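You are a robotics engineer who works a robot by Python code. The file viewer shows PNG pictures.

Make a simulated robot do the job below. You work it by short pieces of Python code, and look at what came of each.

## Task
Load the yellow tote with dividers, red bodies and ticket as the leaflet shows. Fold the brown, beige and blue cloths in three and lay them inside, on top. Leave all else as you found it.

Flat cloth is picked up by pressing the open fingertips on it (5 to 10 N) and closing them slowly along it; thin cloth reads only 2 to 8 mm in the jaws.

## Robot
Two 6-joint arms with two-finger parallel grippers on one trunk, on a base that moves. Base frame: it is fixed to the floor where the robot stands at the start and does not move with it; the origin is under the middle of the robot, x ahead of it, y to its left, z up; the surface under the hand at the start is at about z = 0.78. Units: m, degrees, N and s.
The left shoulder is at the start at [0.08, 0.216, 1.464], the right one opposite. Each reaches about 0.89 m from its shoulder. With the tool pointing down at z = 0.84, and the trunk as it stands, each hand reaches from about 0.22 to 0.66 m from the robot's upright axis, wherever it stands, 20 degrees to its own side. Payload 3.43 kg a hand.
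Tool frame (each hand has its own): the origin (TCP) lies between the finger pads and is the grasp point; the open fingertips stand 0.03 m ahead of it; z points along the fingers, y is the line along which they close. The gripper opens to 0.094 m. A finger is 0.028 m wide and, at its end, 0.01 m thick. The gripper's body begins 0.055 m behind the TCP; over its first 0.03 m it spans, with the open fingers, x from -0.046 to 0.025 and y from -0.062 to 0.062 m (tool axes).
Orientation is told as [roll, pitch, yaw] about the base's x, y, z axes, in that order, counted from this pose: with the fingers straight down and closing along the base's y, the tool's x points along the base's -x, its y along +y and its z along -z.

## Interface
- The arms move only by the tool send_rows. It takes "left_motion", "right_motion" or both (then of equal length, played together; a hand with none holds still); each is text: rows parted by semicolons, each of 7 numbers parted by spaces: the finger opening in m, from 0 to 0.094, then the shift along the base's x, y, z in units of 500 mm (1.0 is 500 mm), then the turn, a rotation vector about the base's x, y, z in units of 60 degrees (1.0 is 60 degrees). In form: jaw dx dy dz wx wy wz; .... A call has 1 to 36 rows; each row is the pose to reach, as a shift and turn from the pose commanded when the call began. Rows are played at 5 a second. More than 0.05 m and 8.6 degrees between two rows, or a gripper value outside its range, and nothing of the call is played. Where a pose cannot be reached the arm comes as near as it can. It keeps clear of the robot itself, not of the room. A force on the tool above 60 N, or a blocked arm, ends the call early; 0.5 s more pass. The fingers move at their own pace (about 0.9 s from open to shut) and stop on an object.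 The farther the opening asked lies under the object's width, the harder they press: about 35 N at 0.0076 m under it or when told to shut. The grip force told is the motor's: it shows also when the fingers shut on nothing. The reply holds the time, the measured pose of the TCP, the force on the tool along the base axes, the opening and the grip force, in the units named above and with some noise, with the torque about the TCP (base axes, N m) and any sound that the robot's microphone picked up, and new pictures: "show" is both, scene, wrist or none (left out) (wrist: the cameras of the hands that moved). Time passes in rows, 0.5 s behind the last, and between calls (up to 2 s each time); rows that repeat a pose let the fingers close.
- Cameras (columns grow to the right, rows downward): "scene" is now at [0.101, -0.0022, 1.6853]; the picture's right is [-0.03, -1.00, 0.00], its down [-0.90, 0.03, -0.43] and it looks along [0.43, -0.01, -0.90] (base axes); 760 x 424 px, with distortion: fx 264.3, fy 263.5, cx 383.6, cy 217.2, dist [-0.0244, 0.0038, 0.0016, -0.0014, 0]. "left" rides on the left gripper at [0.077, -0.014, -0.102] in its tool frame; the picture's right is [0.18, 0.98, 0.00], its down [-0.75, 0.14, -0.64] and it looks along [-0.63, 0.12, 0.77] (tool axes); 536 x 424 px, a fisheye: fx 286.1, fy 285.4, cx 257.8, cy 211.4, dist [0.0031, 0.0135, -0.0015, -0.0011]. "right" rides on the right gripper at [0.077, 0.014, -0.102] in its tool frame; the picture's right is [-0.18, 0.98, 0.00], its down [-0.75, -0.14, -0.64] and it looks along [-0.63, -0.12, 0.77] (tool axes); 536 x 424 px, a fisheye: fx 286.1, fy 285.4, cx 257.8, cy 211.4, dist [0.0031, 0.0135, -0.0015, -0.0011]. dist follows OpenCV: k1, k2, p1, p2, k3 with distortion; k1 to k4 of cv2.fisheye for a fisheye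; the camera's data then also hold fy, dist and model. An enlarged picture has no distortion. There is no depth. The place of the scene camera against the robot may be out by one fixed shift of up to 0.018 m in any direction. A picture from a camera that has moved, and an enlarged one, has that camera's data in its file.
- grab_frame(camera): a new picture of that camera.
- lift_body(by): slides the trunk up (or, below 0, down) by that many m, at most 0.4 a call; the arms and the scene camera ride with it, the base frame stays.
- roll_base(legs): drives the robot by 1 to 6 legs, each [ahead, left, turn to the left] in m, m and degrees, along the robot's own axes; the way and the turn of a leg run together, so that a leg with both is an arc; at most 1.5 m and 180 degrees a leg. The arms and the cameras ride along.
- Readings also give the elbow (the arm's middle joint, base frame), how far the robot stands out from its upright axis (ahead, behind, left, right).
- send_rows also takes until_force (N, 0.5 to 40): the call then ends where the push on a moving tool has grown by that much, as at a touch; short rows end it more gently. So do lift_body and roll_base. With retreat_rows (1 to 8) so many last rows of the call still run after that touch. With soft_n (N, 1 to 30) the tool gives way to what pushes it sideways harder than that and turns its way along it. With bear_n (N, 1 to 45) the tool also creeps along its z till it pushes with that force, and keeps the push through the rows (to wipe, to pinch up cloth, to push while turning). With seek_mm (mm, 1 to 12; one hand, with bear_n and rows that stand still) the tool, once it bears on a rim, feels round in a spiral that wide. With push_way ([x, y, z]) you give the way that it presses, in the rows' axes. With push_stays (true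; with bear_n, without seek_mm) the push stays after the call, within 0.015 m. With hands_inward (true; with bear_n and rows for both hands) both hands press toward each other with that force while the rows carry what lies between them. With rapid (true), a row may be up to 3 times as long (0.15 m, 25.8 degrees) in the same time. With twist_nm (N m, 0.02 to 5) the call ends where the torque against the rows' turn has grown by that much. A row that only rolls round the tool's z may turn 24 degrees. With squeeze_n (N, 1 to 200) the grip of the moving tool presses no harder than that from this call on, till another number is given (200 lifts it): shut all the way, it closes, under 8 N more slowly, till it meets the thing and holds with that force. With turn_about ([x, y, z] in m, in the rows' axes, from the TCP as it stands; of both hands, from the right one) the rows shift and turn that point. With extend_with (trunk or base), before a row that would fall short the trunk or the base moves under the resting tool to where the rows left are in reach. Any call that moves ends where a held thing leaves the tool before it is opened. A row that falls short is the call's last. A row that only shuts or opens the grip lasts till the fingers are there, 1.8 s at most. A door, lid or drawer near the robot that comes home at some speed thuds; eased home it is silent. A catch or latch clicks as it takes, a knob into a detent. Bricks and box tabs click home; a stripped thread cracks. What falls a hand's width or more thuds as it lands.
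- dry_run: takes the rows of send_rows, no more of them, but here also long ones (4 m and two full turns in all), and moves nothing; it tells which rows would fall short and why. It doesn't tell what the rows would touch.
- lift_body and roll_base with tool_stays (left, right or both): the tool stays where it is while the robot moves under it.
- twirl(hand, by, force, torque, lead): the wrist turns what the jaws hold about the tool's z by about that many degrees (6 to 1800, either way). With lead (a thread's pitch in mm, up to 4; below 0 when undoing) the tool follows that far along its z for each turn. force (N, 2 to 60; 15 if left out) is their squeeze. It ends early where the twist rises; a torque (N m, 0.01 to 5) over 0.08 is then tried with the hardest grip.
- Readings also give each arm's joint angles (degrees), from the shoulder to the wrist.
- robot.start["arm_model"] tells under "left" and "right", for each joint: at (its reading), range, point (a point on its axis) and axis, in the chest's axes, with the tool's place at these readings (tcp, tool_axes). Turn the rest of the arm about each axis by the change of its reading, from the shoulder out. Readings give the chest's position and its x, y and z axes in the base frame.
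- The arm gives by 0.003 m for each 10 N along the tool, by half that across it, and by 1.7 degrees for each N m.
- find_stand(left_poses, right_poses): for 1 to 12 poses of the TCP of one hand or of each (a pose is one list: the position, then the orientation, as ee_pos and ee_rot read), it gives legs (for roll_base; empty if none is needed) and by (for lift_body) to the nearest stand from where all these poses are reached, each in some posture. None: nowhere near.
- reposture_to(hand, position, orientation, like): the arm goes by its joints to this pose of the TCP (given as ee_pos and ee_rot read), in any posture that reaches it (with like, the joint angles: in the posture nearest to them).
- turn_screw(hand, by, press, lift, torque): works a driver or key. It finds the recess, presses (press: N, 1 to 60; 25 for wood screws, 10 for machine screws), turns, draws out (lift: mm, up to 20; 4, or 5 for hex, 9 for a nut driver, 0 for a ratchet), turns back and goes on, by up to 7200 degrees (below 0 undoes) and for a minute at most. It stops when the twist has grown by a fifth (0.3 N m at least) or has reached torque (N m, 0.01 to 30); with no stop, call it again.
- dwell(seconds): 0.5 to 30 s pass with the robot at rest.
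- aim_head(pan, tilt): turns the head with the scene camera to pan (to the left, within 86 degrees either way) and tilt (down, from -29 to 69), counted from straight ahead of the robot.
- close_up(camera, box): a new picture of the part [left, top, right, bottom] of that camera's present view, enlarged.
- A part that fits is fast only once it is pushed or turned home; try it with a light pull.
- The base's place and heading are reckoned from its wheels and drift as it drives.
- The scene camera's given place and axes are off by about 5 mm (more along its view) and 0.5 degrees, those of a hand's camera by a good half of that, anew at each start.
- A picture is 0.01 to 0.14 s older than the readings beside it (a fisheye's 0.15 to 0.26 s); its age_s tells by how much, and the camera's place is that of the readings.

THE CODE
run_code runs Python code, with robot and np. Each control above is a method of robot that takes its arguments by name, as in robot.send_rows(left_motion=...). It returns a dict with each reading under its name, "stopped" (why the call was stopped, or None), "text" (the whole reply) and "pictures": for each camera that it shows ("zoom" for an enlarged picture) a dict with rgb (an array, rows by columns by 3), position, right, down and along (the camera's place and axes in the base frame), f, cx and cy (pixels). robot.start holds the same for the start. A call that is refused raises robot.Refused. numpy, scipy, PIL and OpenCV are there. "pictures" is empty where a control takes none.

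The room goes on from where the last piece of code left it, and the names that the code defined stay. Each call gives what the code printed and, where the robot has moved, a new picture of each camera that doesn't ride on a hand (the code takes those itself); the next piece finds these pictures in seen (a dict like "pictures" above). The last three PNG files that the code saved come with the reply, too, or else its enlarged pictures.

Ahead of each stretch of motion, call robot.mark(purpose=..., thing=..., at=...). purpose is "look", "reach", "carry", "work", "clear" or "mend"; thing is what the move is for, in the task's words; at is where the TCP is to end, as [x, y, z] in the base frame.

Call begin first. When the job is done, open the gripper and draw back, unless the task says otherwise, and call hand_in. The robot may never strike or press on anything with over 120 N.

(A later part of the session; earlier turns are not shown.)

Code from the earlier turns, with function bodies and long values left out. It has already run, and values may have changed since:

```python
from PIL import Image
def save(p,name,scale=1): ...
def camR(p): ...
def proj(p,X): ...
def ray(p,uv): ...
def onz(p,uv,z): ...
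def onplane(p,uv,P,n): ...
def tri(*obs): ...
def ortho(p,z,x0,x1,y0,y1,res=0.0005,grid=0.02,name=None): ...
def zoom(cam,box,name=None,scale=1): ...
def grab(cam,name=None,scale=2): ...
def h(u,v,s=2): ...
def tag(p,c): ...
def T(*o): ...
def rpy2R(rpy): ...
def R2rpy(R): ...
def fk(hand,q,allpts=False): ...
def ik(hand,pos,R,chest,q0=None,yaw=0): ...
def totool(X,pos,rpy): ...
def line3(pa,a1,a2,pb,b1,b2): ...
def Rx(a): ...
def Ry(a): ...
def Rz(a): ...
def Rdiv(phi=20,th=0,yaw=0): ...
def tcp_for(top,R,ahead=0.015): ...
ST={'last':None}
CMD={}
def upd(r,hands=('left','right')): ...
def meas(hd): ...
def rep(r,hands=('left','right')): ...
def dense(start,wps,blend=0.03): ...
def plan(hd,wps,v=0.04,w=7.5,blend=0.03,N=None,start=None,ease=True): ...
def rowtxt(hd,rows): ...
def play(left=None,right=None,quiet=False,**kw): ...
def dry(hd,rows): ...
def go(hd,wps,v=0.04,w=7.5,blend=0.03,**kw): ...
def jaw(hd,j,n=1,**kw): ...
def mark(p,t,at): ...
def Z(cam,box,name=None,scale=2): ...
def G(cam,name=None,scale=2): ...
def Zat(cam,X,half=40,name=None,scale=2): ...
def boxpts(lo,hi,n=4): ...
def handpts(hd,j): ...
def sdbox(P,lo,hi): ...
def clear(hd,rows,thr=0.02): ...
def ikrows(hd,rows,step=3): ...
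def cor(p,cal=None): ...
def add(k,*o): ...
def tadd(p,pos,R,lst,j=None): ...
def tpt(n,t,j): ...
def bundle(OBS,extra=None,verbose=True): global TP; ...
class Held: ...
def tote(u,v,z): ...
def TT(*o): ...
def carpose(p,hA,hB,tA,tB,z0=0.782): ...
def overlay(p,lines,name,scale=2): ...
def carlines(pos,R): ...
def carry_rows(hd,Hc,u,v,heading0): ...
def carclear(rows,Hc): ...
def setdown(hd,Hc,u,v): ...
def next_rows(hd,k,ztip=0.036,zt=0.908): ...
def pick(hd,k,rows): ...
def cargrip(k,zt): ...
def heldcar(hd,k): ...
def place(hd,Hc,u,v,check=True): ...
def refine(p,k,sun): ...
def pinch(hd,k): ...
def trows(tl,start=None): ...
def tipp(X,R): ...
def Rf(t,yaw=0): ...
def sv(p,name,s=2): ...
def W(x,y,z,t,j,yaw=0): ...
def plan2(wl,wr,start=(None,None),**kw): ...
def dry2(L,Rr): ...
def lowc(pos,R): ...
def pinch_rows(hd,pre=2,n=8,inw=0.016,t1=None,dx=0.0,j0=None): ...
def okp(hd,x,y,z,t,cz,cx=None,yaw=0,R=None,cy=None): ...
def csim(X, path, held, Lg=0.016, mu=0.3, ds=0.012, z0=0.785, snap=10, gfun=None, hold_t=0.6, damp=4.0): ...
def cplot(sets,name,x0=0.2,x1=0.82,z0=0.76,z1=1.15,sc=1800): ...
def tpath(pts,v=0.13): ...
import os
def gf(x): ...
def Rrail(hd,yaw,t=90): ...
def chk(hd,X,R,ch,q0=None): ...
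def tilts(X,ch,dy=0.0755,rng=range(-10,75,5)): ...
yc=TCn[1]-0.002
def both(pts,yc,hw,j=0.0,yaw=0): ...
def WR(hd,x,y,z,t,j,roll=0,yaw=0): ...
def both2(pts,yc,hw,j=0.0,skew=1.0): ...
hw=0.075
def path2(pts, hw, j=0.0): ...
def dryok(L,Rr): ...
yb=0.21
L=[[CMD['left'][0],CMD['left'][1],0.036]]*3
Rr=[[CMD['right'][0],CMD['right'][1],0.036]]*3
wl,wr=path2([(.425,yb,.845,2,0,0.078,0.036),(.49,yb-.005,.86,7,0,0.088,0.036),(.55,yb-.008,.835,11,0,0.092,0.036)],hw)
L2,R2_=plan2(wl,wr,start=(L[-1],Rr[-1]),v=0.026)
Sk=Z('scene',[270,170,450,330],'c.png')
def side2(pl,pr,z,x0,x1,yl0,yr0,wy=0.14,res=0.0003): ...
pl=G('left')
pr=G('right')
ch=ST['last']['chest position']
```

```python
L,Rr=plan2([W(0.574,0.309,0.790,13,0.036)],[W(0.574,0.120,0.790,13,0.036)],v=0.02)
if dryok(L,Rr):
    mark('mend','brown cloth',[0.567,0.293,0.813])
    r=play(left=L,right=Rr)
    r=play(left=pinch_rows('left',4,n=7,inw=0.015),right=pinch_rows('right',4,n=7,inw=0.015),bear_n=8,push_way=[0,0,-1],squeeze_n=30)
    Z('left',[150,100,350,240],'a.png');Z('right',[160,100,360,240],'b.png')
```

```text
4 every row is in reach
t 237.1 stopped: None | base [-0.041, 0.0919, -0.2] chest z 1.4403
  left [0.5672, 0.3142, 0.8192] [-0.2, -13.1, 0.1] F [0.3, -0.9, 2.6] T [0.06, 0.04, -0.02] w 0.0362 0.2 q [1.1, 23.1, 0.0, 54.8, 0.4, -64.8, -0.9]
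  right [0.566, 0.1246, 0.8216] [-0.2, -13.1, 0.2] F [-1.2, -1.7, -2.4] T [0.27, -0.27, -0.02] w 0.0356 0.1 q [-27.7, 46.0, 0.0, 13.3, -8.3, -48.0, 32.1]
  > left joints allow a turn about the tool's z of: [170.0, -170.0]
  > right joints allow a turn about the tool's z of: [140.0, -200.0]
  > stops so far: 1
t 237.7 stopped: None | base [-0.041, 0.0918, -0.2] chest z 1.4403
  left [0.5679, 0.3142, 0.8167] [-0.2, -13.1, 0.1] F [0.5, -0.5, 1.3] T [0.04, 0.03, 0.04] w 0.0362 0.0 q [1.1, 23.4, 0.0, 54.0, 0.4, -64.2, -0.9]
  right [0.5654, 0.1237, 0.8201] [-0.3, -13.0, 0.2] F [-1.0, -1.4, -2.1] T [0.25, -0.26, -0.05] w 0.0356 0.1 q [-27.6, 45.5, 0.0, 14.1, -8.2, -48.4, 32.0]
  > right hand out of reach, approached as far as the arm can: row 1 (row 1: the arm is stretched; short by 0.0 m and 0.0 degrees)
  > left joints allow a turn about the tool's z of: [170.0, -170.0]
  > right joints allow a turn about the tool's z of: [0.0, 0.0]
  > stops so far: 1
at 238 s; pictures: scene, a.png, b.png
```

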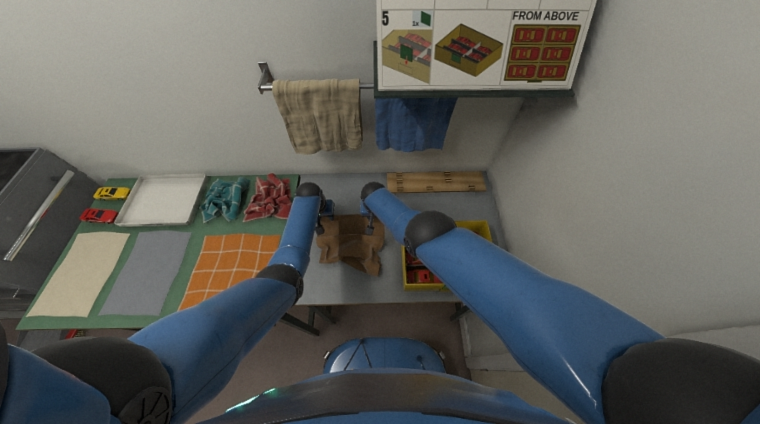

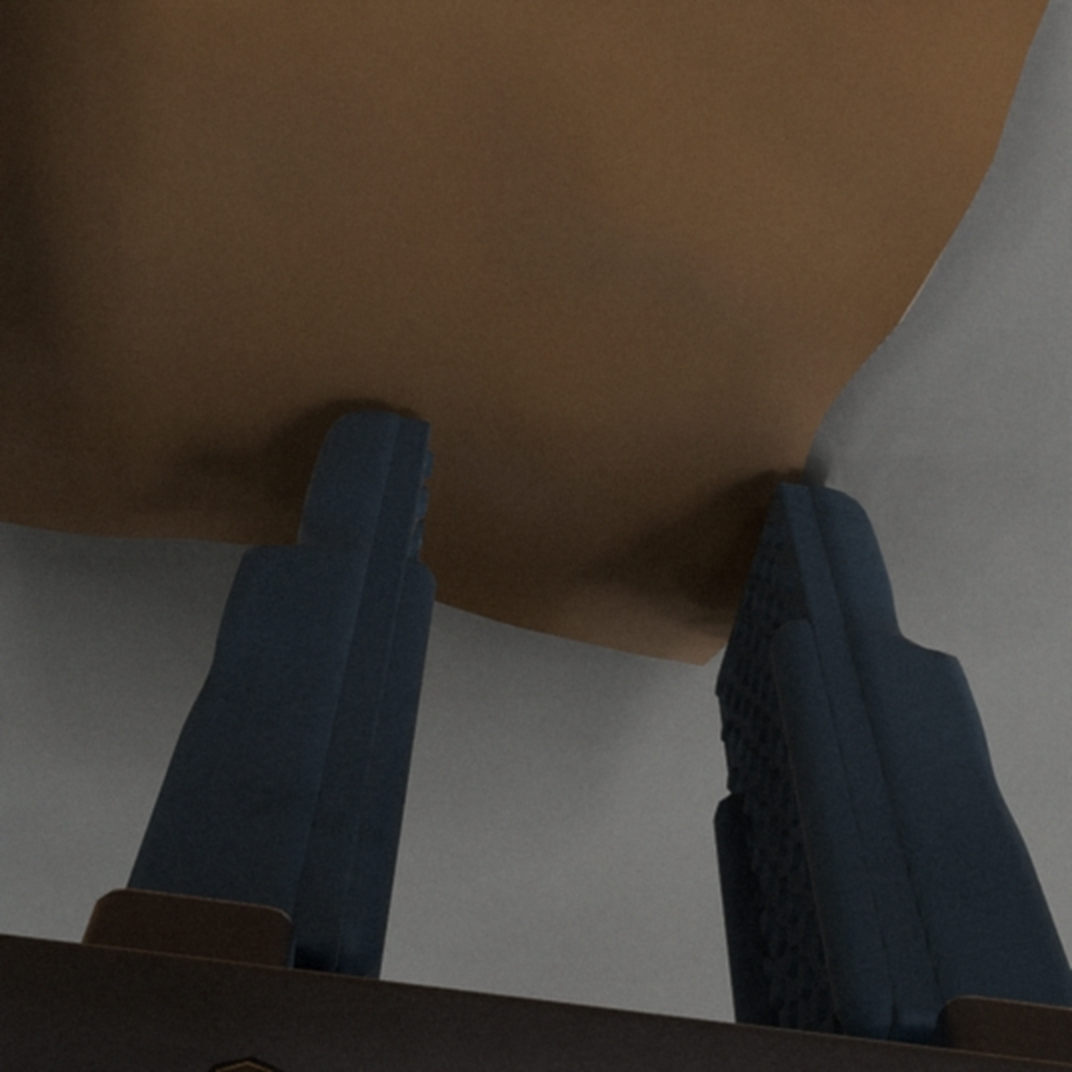

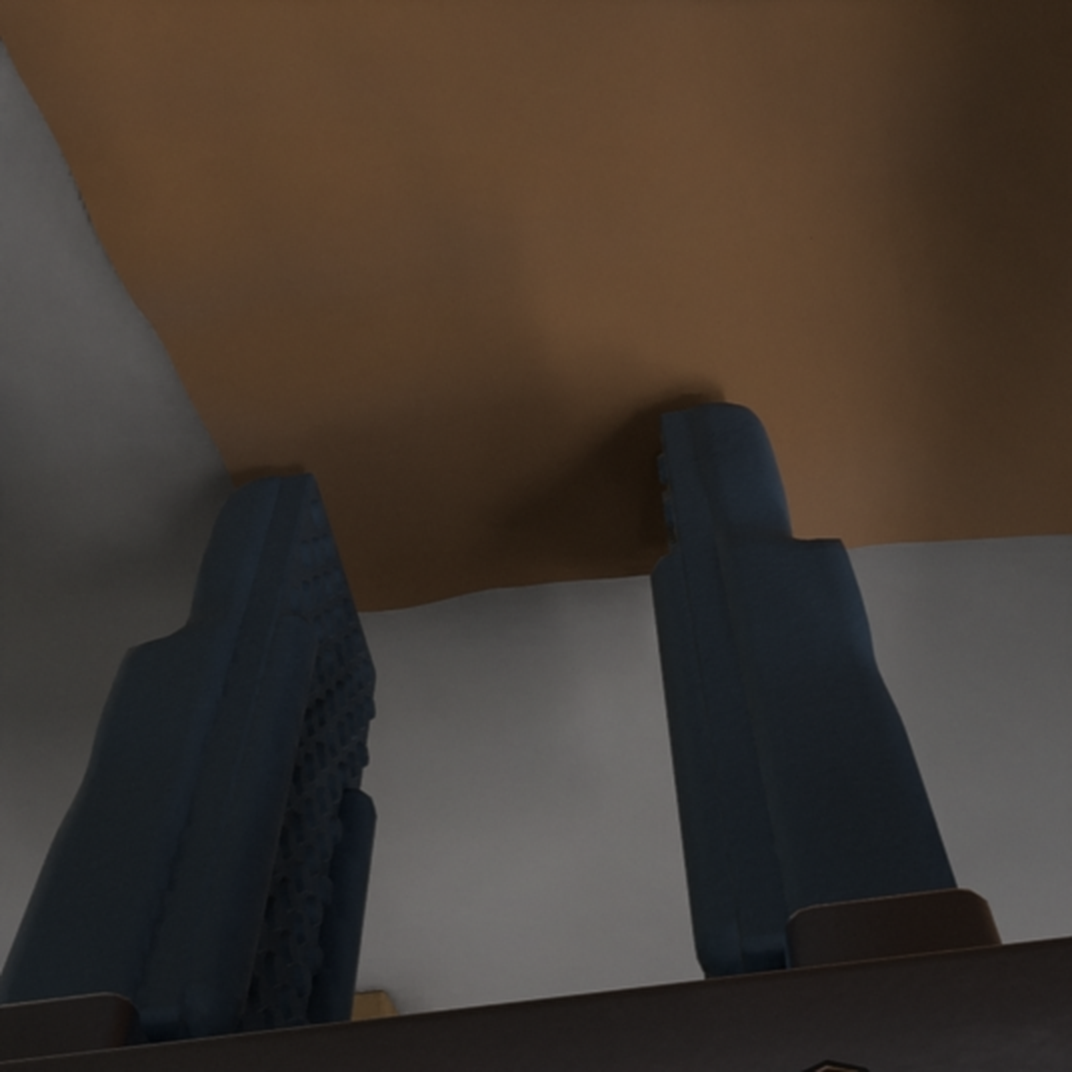

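```python
L,Rr=plan2([W(0.576,0.310,0.7905,13,0.036)],[W(0.573,0.121,0.7915,22,0.036)],v=0.02)
r=play(left=L,right=Rr)
r=play(left=pinch_rows('left',4,n=7,inw=0.015),right=pinch_rows('right',4,n=7,inw=0.015),bear_n=8,push_way=[0,0,-1],squeeze_n=30)
Z('left',[150,100,350,240],'a.png');Z('right',[160,100,360,240],'b.png');
```

```text
t 239.0 stopped: None | base [-0.041, 0.0919, -0.2] chest z 1.4403
  left [0.5682, 0.31, 0.8207] [-0.2, -13.0, 0.1] F [2.0, -0.5, 0.8] T [0.12, 0.3, -0.02] w 0.0382 0.1 q [0.6, 23.3, 0.0, 54.8, 0.3, -65.1, -0.4]
  right [0.5618, 0.1212, 0.8181] [0.0, -22.2, 0.1] F [-1.3, -1.3, -1.2] T [0.07, -0.37, -0.03] w 0.0358 0.0 q [-29.1, 31.7, 0.0, 38.3, -13.5, -51.1, 35.5]
  > left joints allow a turn about the tool's z of: [170.0, -170.0]
  > right joints allow a turn about the tool's z of: [130.0, -200.0]
  > stops so far: 1
t 242.1 stopped: None | base [-0.041, 0.0918, -0.2] chest z 1.4403
  left [0.5686, 0.2948, 0.8137] [0.1, -12.9, 0.1] F [0.6, 0.4, 8.8] T [0.21, 0.24, -0.05] w 0.0023 30.6 q [-1.3, 24.4, 0.0, 51.5, -0.5, -63.2, 1.9]
  right [0.5631, 0.1373, 0.8145] [0.1, -22.4, -0.3] F [-0.5, -2.9, 6.1] T [0.1, -0.37, 0.07] w 0.0023 30.0 q [-30.6, 36.5, 0.0, 28.5, -15.3, -46.6, 39.3]
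  > left joints allow a turn about the tool's z of: [170.0, -170.0]
  > right joints allow a turn about the tool's z of: [130.0, -210.0]
  > stops so far: 1
at 242 s; pictures: scene, a.png, b.png
```

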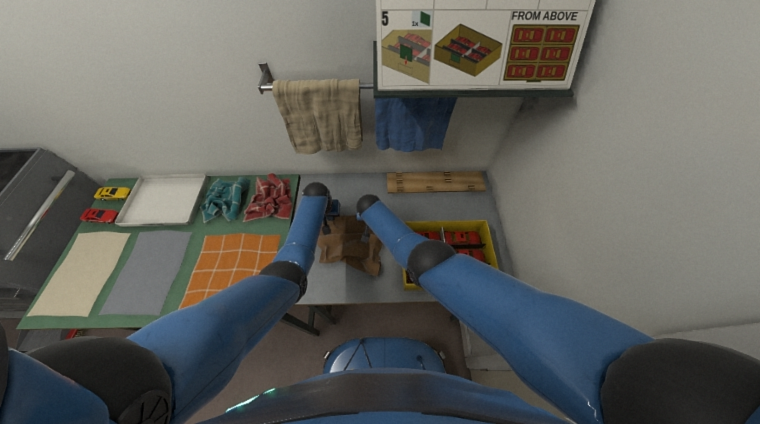

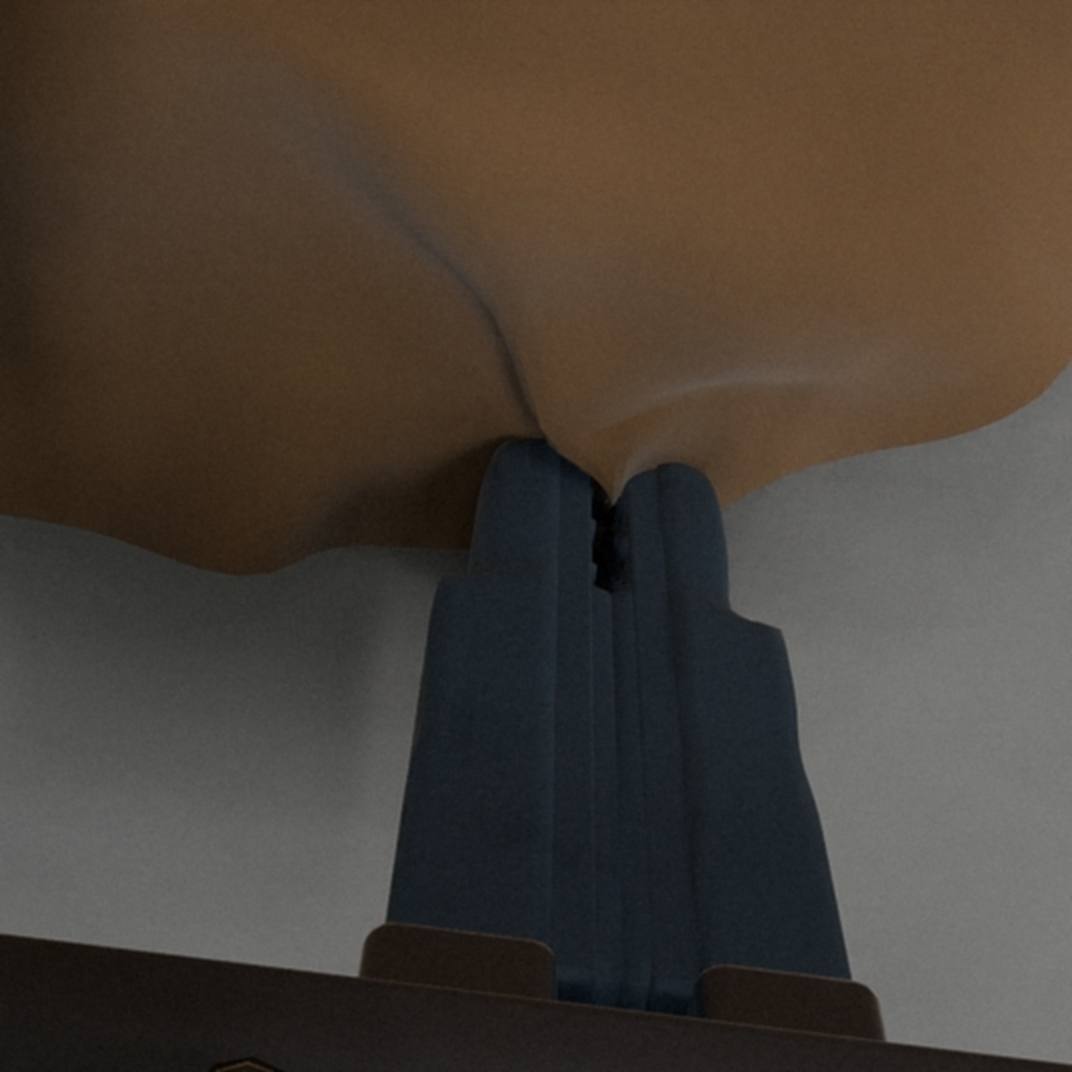

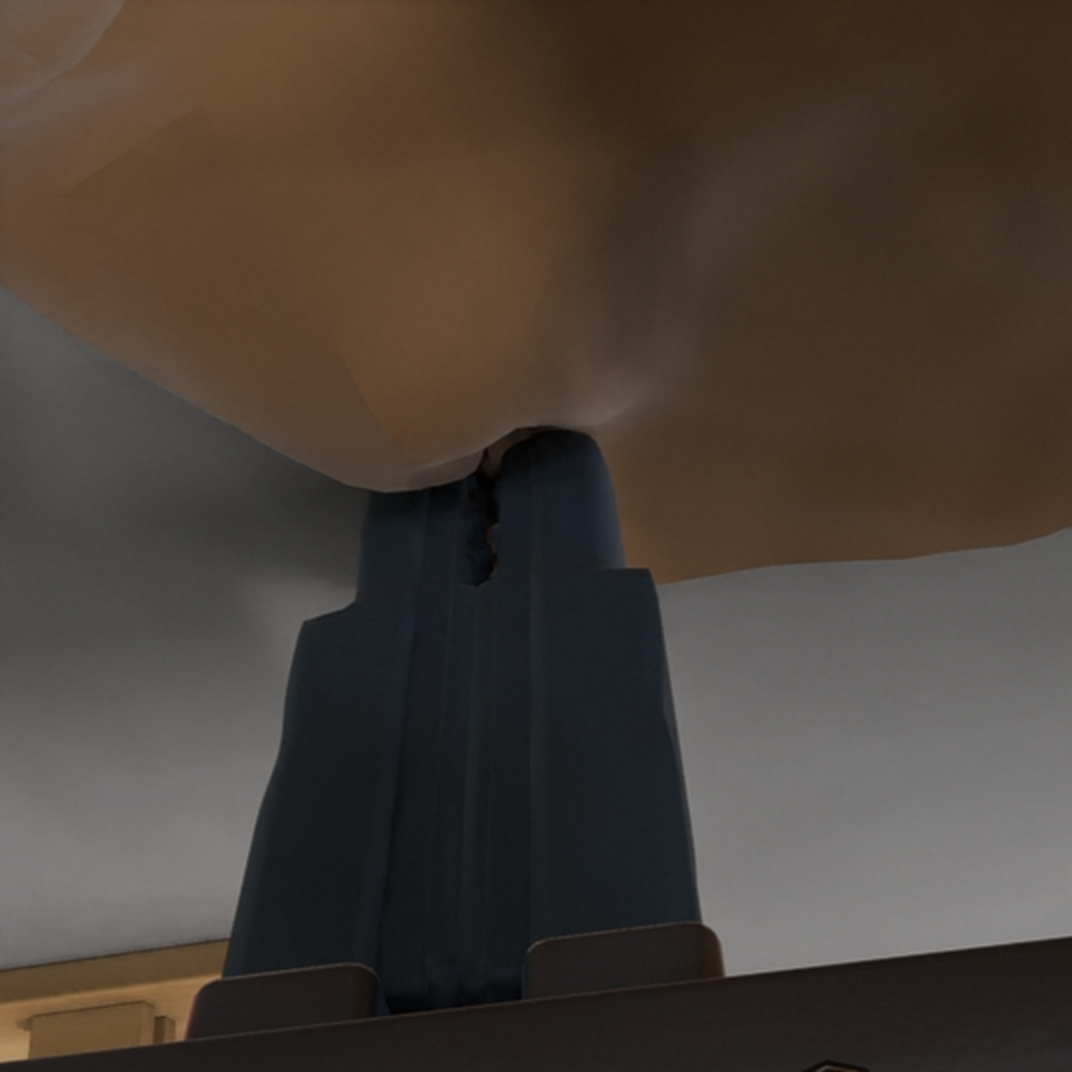

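```python
hw=0.080;yb=0.214
wl,wr=path2([(.565,yb,.87,28,0),(.535,yb,1.03,58,0),(.495,yb,1.18,88,0),(.47,yb,1.275,102,0)],hw)
L,Rr=plan2(wl,wr,v=.034,blend=0.04)
wl,wr=path2([(.41,yb,1.22,98,0),(.365,yb,1.16,90,0),(.345,yb,1.10,78,0),(.36,yb,1.02,58,0),(.45,yb,.92,38,0),(.56,yb-.01,.82,30,0),(.585,yb-.01,.80,30,0)],hw)
L2,R2_=plan2(wl,wr,start=(L[-1],Rr[-1]),v=.034,blend=0.04)
ok=dryok(L,Rr);dryok(L+L2,Rr+R2_);print(len(L2))
```

```text
16 every row is in reach
36 right hand would fall short: row 19, 20, 21, 22, 23, 24, 25, 26, 27, 28, 29 (row 19: the arm would meet the robot's body; short by 0.02 m and 1.0 degrees; another posture of the arm reaches the last pose; with extend_with the robot looks for a place from which the rows are in reach)
20
at 242 s; pictures: scene
```

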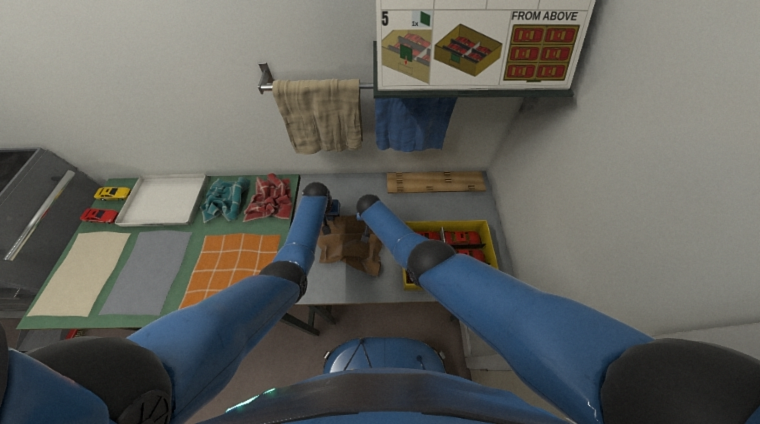

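```python
def path3(pts,hw,j=0.0):
    # pts: (x,yc,z,tilt,yaw)
    return [WR('left',p[0],p[1]+hw,p[2],p[3],j,0,p[4]) for p in pts],[WR('right',p[0],p[1]-hw,p[2],p[3],j,0,p[4]) for p in pts]
for yw in (20,30,40):
    wl,wr=path3([(.565,yb,.87,28,0),(.535,yb,1.03,58,yw*.2),(.49,yb,1.18,86,yw*.5),(.46,yb,1.275,100,yw*.7)],hw)
    L,Rr=plan2(wl,wr,v=.034,blend=0.04)
    wl,wr=path3([(.41,yb,1.22,95,yw),(.37,yb,1.16,86,yw),(.355,yb,1.10,72,yw),(.37,yb,1.02,52,yw*.7),(.45,yb,.92,36,yw*.2),(.56,yb-.01,.82,30,0),(.585,yb-.01,.80,30,0)],hw)
    L2,R2_=plan2(wl,wr,start=(L[-1],Rr[-1]),v=.034,blend=0.04)
    if dryok(L+L2,Rr+R2_): print(yw,len(L2));break
```

```text
36 left hand would fall short: row 19, 20, 21, 22, 23, 24, 25, 26, 27, 28 (row 19: the arm would meet the robot's body; short by 0.035 m and 4.0 degrees; another posture of the arm reaches the last pose; with extend_with the robot looks for a place from which the rows are in reach)
36 left hand would fall short: row 18, 19, 20, 21, 22, 23, 24, 25, 26, 27, 28, 29, 30 (row 18: the arm would meet the robot's body; short by 0.014 m and 2.0 degrees; another posture of the arm reaches the last pose; with extend_with the robot looks for a place from which the rows are in reach)
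36 left hand would fall short: row 19, 20, 21, 22, 23, 24, 25, 26, 27, 28, 29, 30, 31, 32, 33, 34 (row 19: the arm would meet the robot's body; short by 0.022 m and 3.0 degrees; another posture of the arm reaches the last pose; with extend_with the robot looks for a place from which the rows are in reach)
at 242 s; pictures: scene
```

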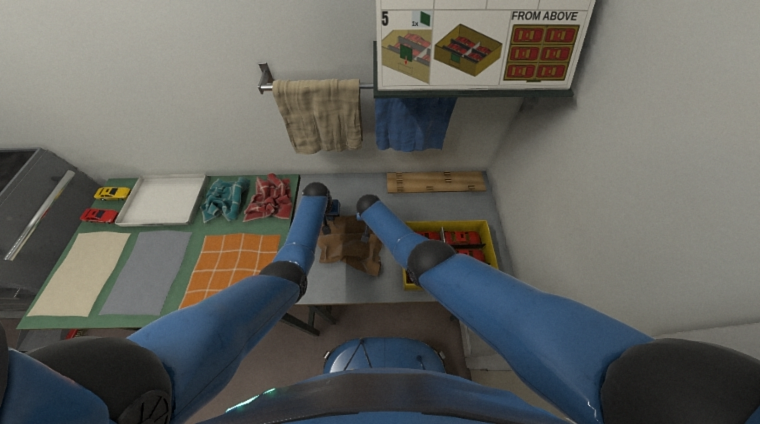

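```python
def path3(pts,hw,j=0.0,kl=0.0):
    return [WR('left',p[0],p[1]+hw,p[2],p[3],j,0,p[4]*kl) for p in pts],[WR('right',p[0],p[1]-hw,p[2],p[3],j,0,p[4]) for p in pts]
ok=False
for yw in (20,30,40):
    wl,wr=path3([(.565,yb,.87,28,0),(.535,yb,1.03,58,yw*.2),(.49,yb,1.18,88,yw*.5),(.465,yb,1.275,102,yw*.7)],hw)
    L,Rr=plan2(wl,wr,v=.034,blend=0.04)
    wl,wr=path3([(.41,yb,1.22,98,yw),(.37,yb,1.16,90,yw),(.355,yb,1.10,76,yw),(.37,yb,1.02,55,yw*.7),(.45,yb,.92,36,yw*.2),(.56,yb-.01,.82,30,0),(.585,yb-.01,.80,30,0)],hw)
    L2,R2_=plan2(wl,wr,start=(L[-1],Rr[-1]),v=.034,blend=0.04)
    if dryok(L+L2,Rr+R2_): print(yw,len(L2));ok=True;break
if ok:
    mark('mend','brown cloth',L[-1][0])
    r=play(left=L,right=Rr)
    pl=G('left','l.png');pr=G('right','r.png');Sk=Z('scene',[230,90,450,330],'c.png');
```

```text
36 every row is in reach
20 20
t 245.8 stopped: None | base [-0.041, 0.0919, -0.2] chest z 1.4403
  left [0.4353, 0.2937, 1.2651] [179.4, -78.0, -179.8] F [0.1, -2.0, 0.2] T [0.22, -0.03, 0.03] w 0.0022 29.8 q [-3.5, -21.3, 0.0, 142.6, -9.8, -19.6, 8.4]
  right [0.436, 0.126, 1.2642] [-178.2, -78.4, -167.8] F [-0.9, 4.0, -5.2] T [0.32, -0.8, -0.74] w 0.0023 30.8 q [-45.2, -5.8, 0.0, 129.8, -58.8, -35.9, 45.9]
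  > left joints allow a turn about the tool's z of: [180.0, -160.0]
  > right joints allow a turn about the tool's z of: [120.0, -220.0]
  > stops so far: 1
at 247 s; pictures: scene, l.png, r.png, c.png
```

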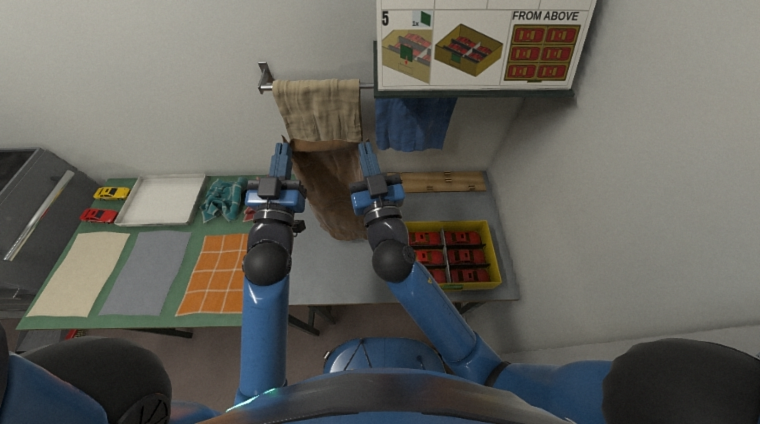

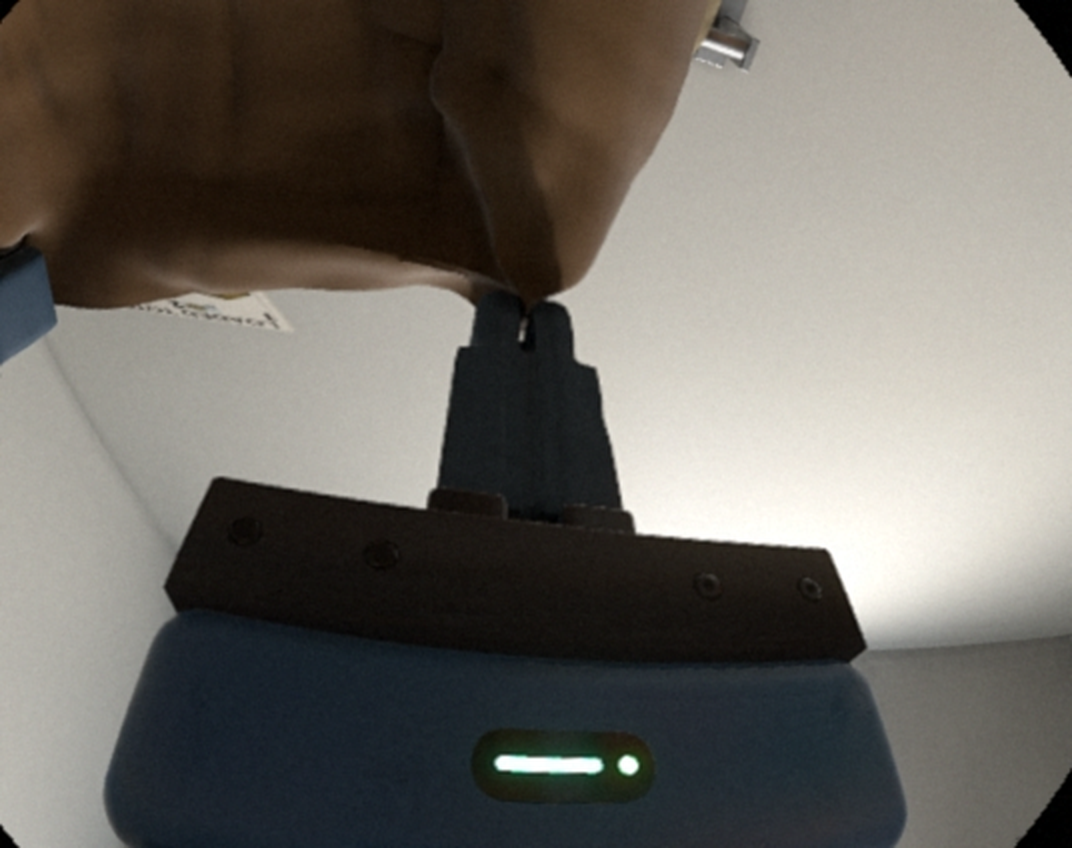

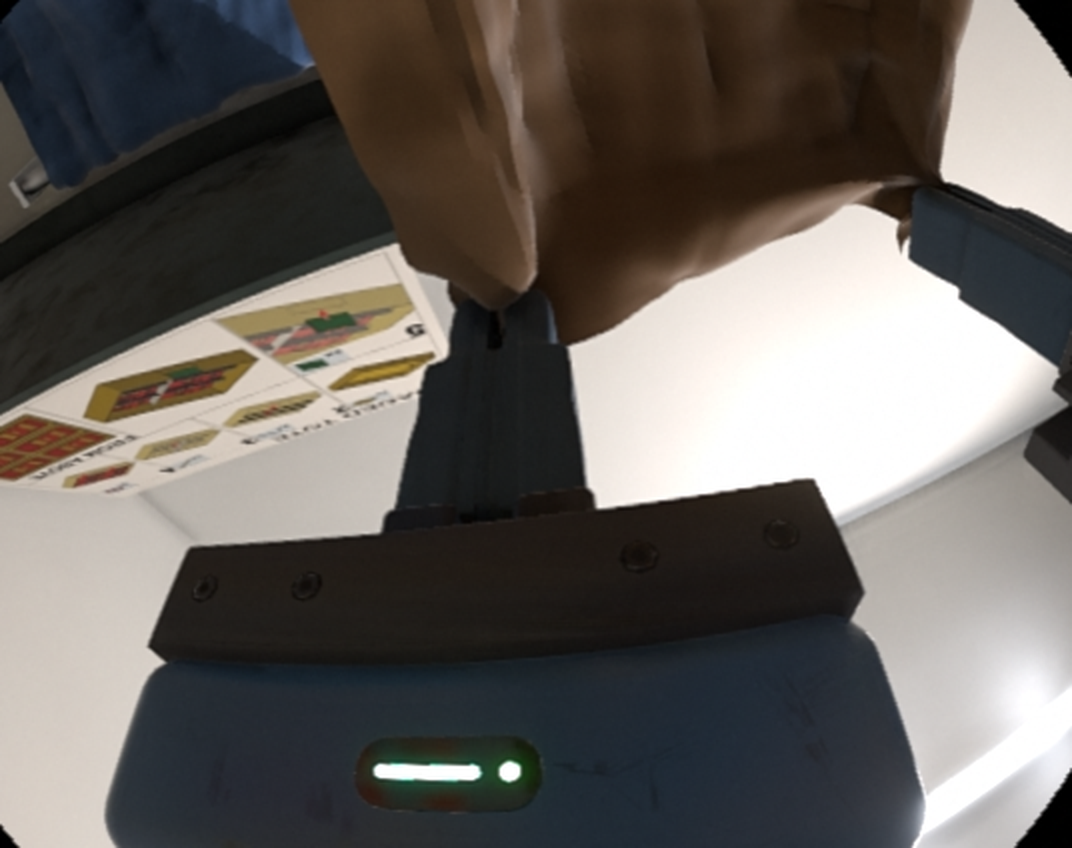

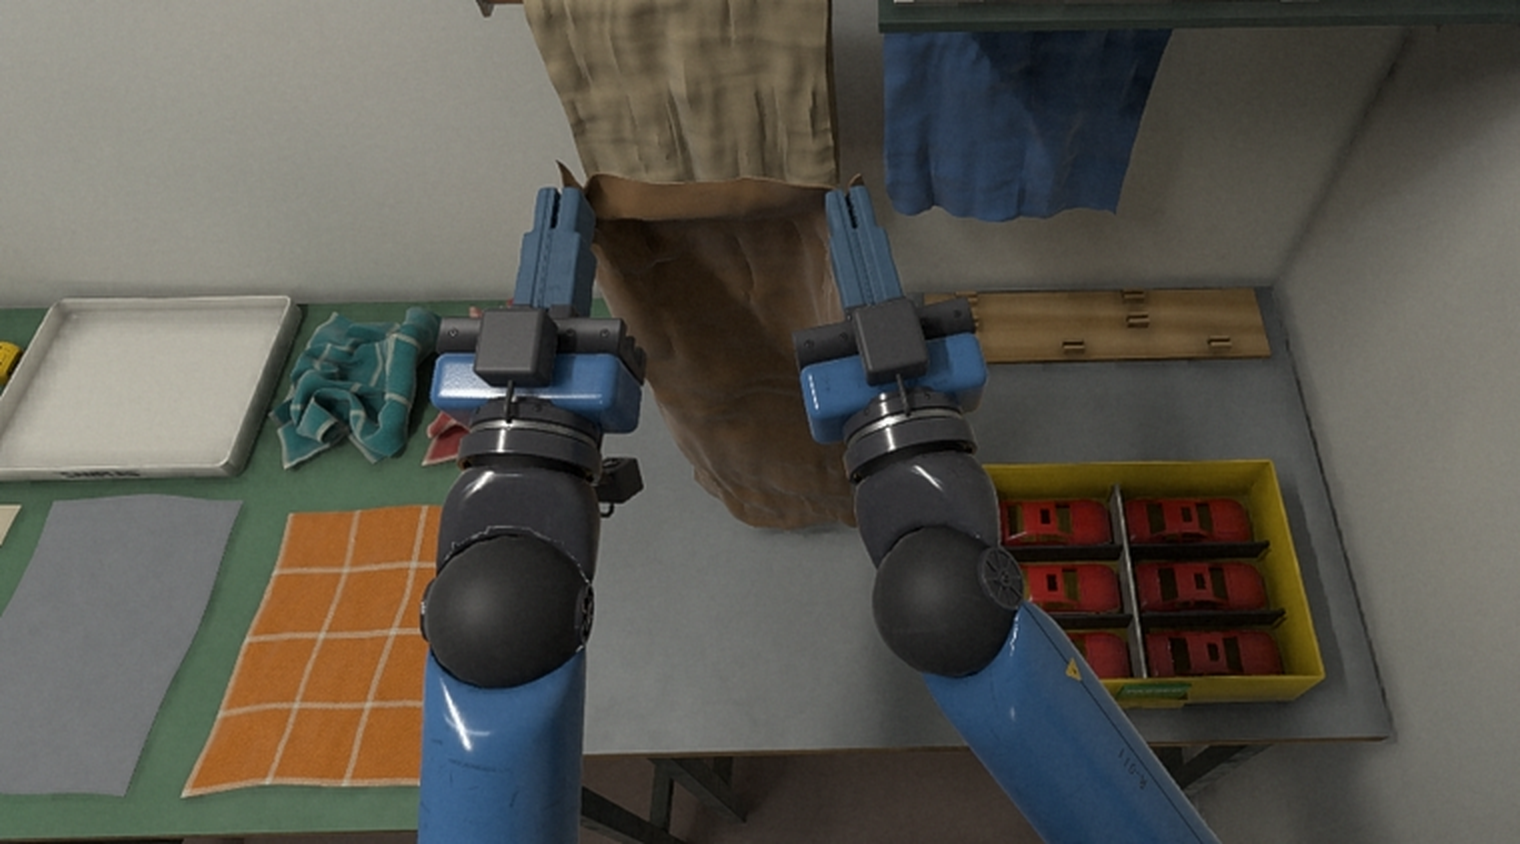

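```python
Sz=Z('scene',[300,185,400,255],'a.png')
c=cor(Sk)
for q in ((780,526),(700,478),(850,520)):
    d=ray(c,h(*q));o=c['position'];print(q,[(o+d*(x-o[0])/d[0]).round(3) for x in (0.45,0.465,0.48)])
```

```text
(780, 526) [array([0.45 , 0.223, 0.858]), array([0.465, 0.229, 0.826]), array([0.48 , 0.234, 0.793])]
(700, 478) [array([0.45 , 0.28 , 0.957]), array([0.465, 0.288, 0.928]), array([0.48 , 0.295, 0.9  ])]
(850, 520) [array([0.45 , 0.155, 0.871]), array([0.465, 0.158, 0.839]), array([0.48 , 0.16 , 0.807])]
at 249 s; pictures: a.png
```

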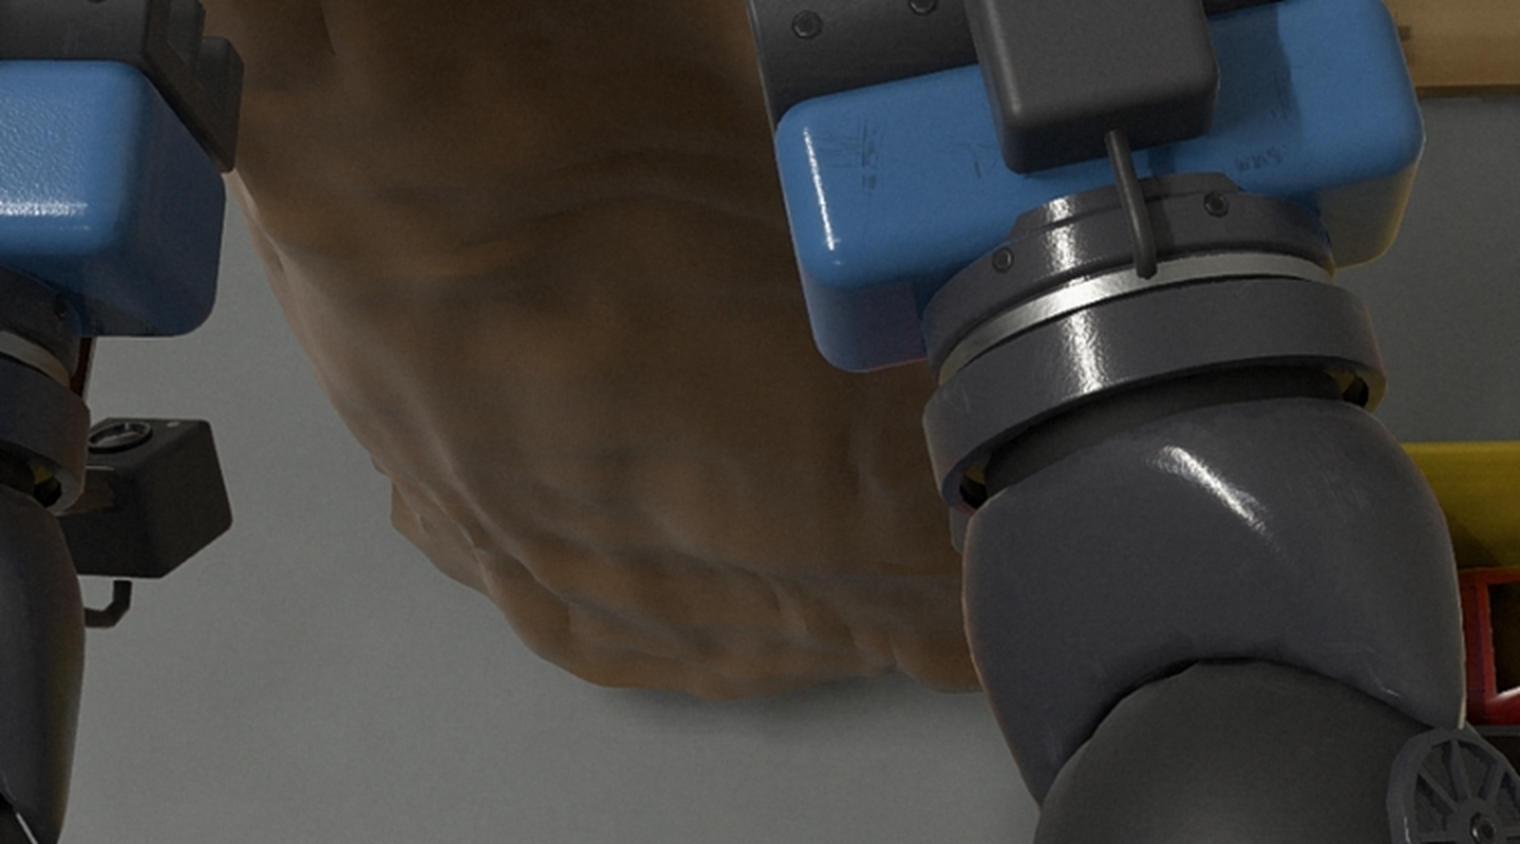

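```python
mark('mend','brown cloth',L2[-1][0])
L2,R2_=plan2(wl,wr,v=.028,blend=0.04)
if dryok(L2,R2_):
    r=play(left=L2,right=R2_)
    pl=G('left','l.png');pr=G('right','r.png');Sk=Z('scene',[270,170,450,330],'c.png');
```

```text
23 every row is in reach
t 253.7 stopped: None | base [-0.041, 0.0919, -0.2] chest z 1.4403
  left [0.5698, 0.2838, 0.8226] [0.0, -30.0, -0.3] F [0.5, -0.1, 0.5] T [0.04, 0.09, -0.04] w 0.002 30.5 q [-2.9, 13.7, 0.0, 65.4, -2.0, -49.1, 3.9]
  right [0.5699, 0.1232, 0.8222] [0.1, -29.7, 0.1] F [-2.0, -0.4, -2.1] T [-0.19, -0.48, 0.11] w 0.0023 30.0 q [-30.1, 28.7, 0.0, 42.0, -19.8, -46.0, 40.4]
  > left joints allow a turn about the tool's z of: [170.0, -160.0]
  > right joints allow a turn about the tool's z of: [130.0, -210.0]
  > stops so far: 1
at 254 s; pictures: scene, l.png, r.png, c.png
```

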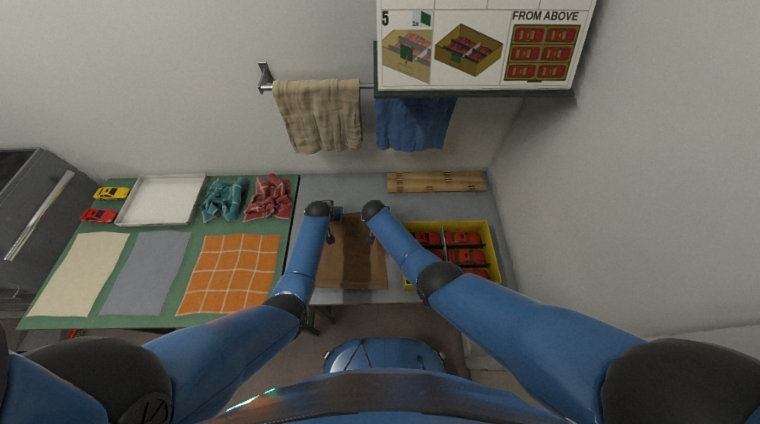

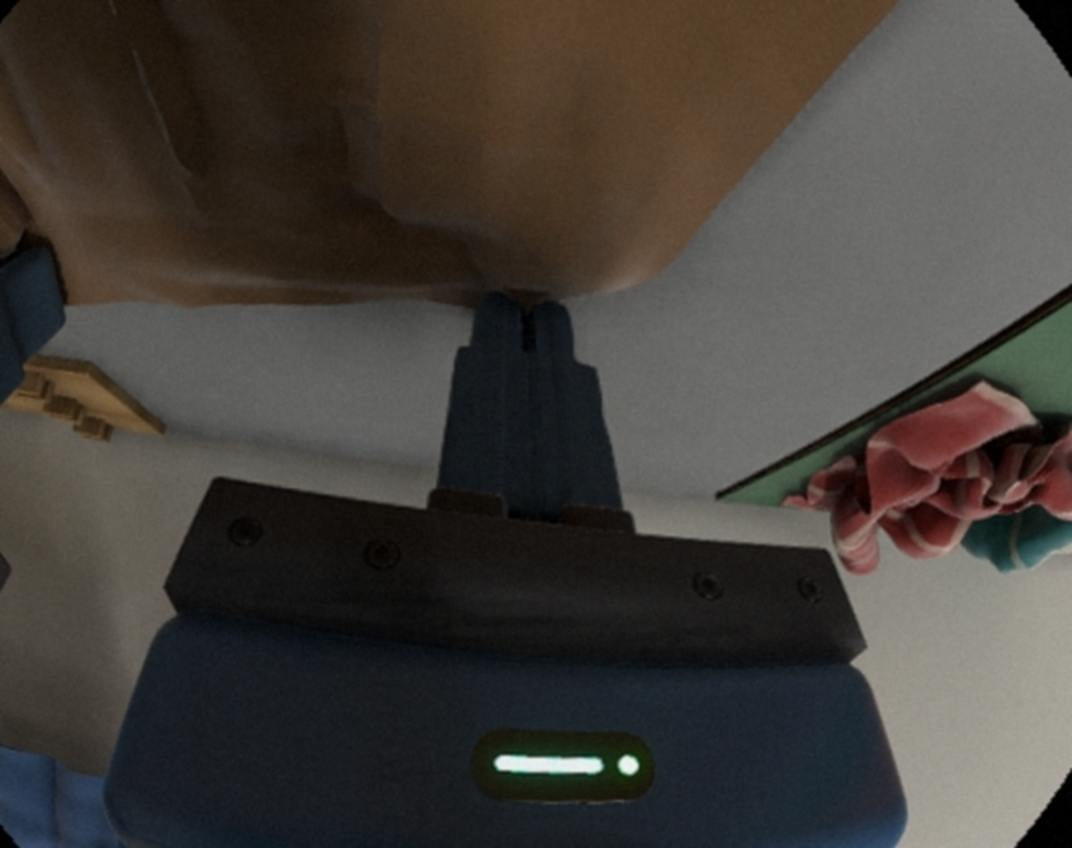

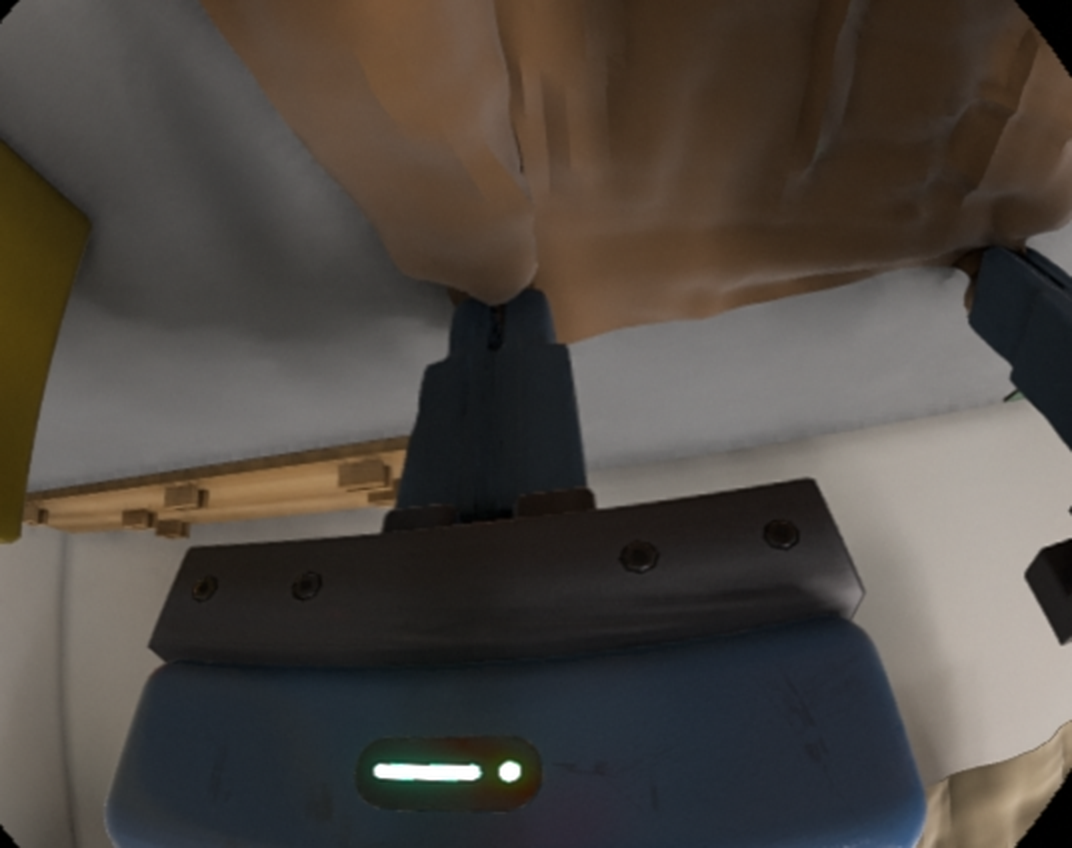

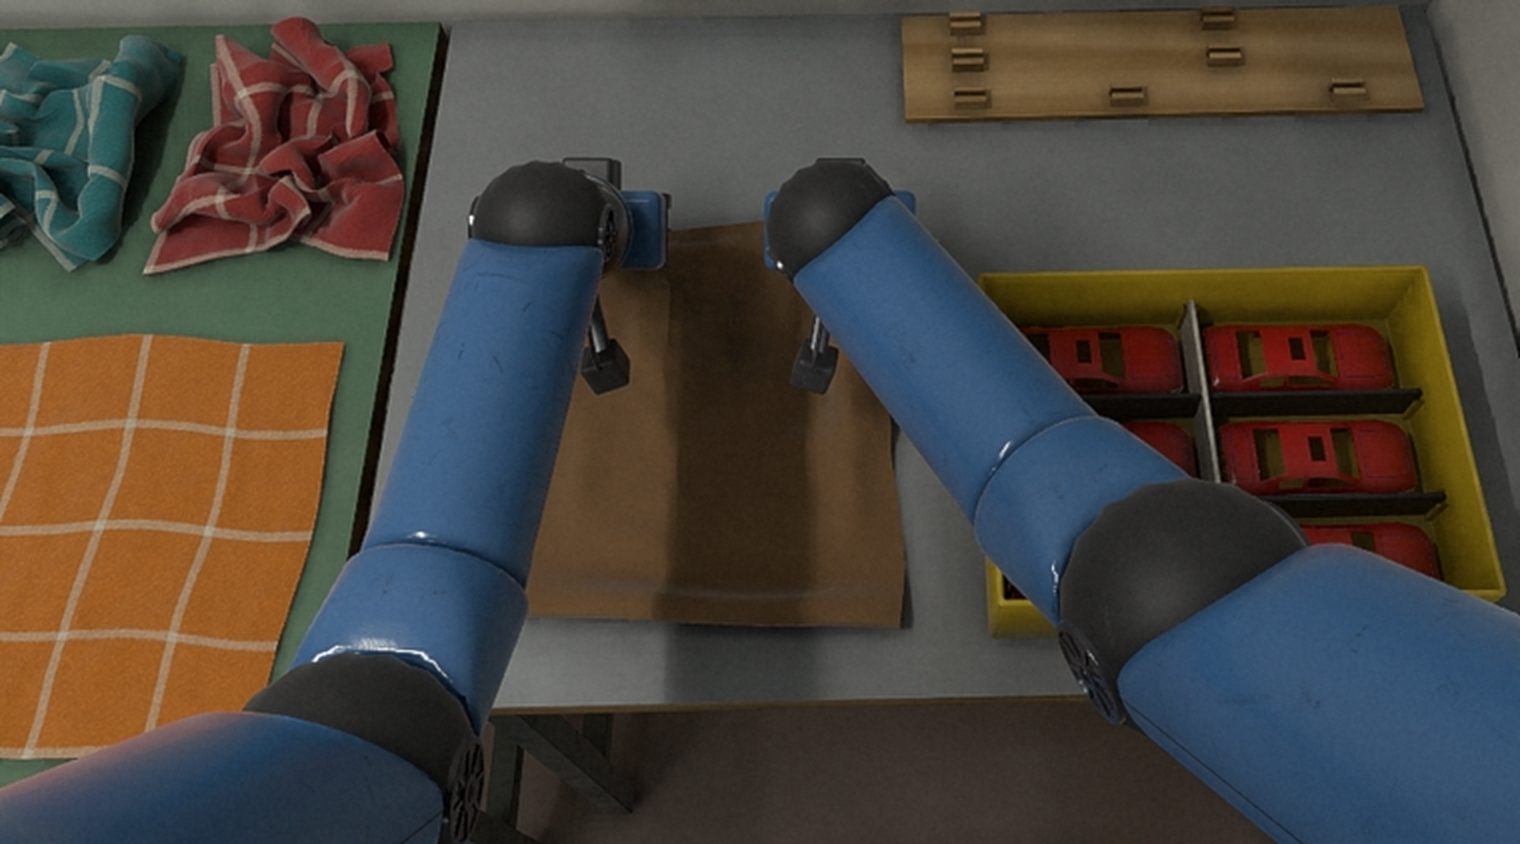

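```python
Sz=Z('scene',[365,225,425,300],'a.png')
print([onz(cor(Sk),h(*q),0.791).round(3) for q in [(530,617),(700,623),(900,628),(700,228),(890,430)]])
Z('right',[0,0,200,160],'b.png');Z('left',[300,0,500,160],'c.png');
```

```text
[array([0.308, 0.318, 0.791]), array([0.305, 0.211, 0.791]), array([0.301, 0.086, 0.791]), array([0.592, 0.23 , 0.791]), array([0.434, 0.092, 0.791])]
at 254 s; pictures: a.png, b.png, c.png
```

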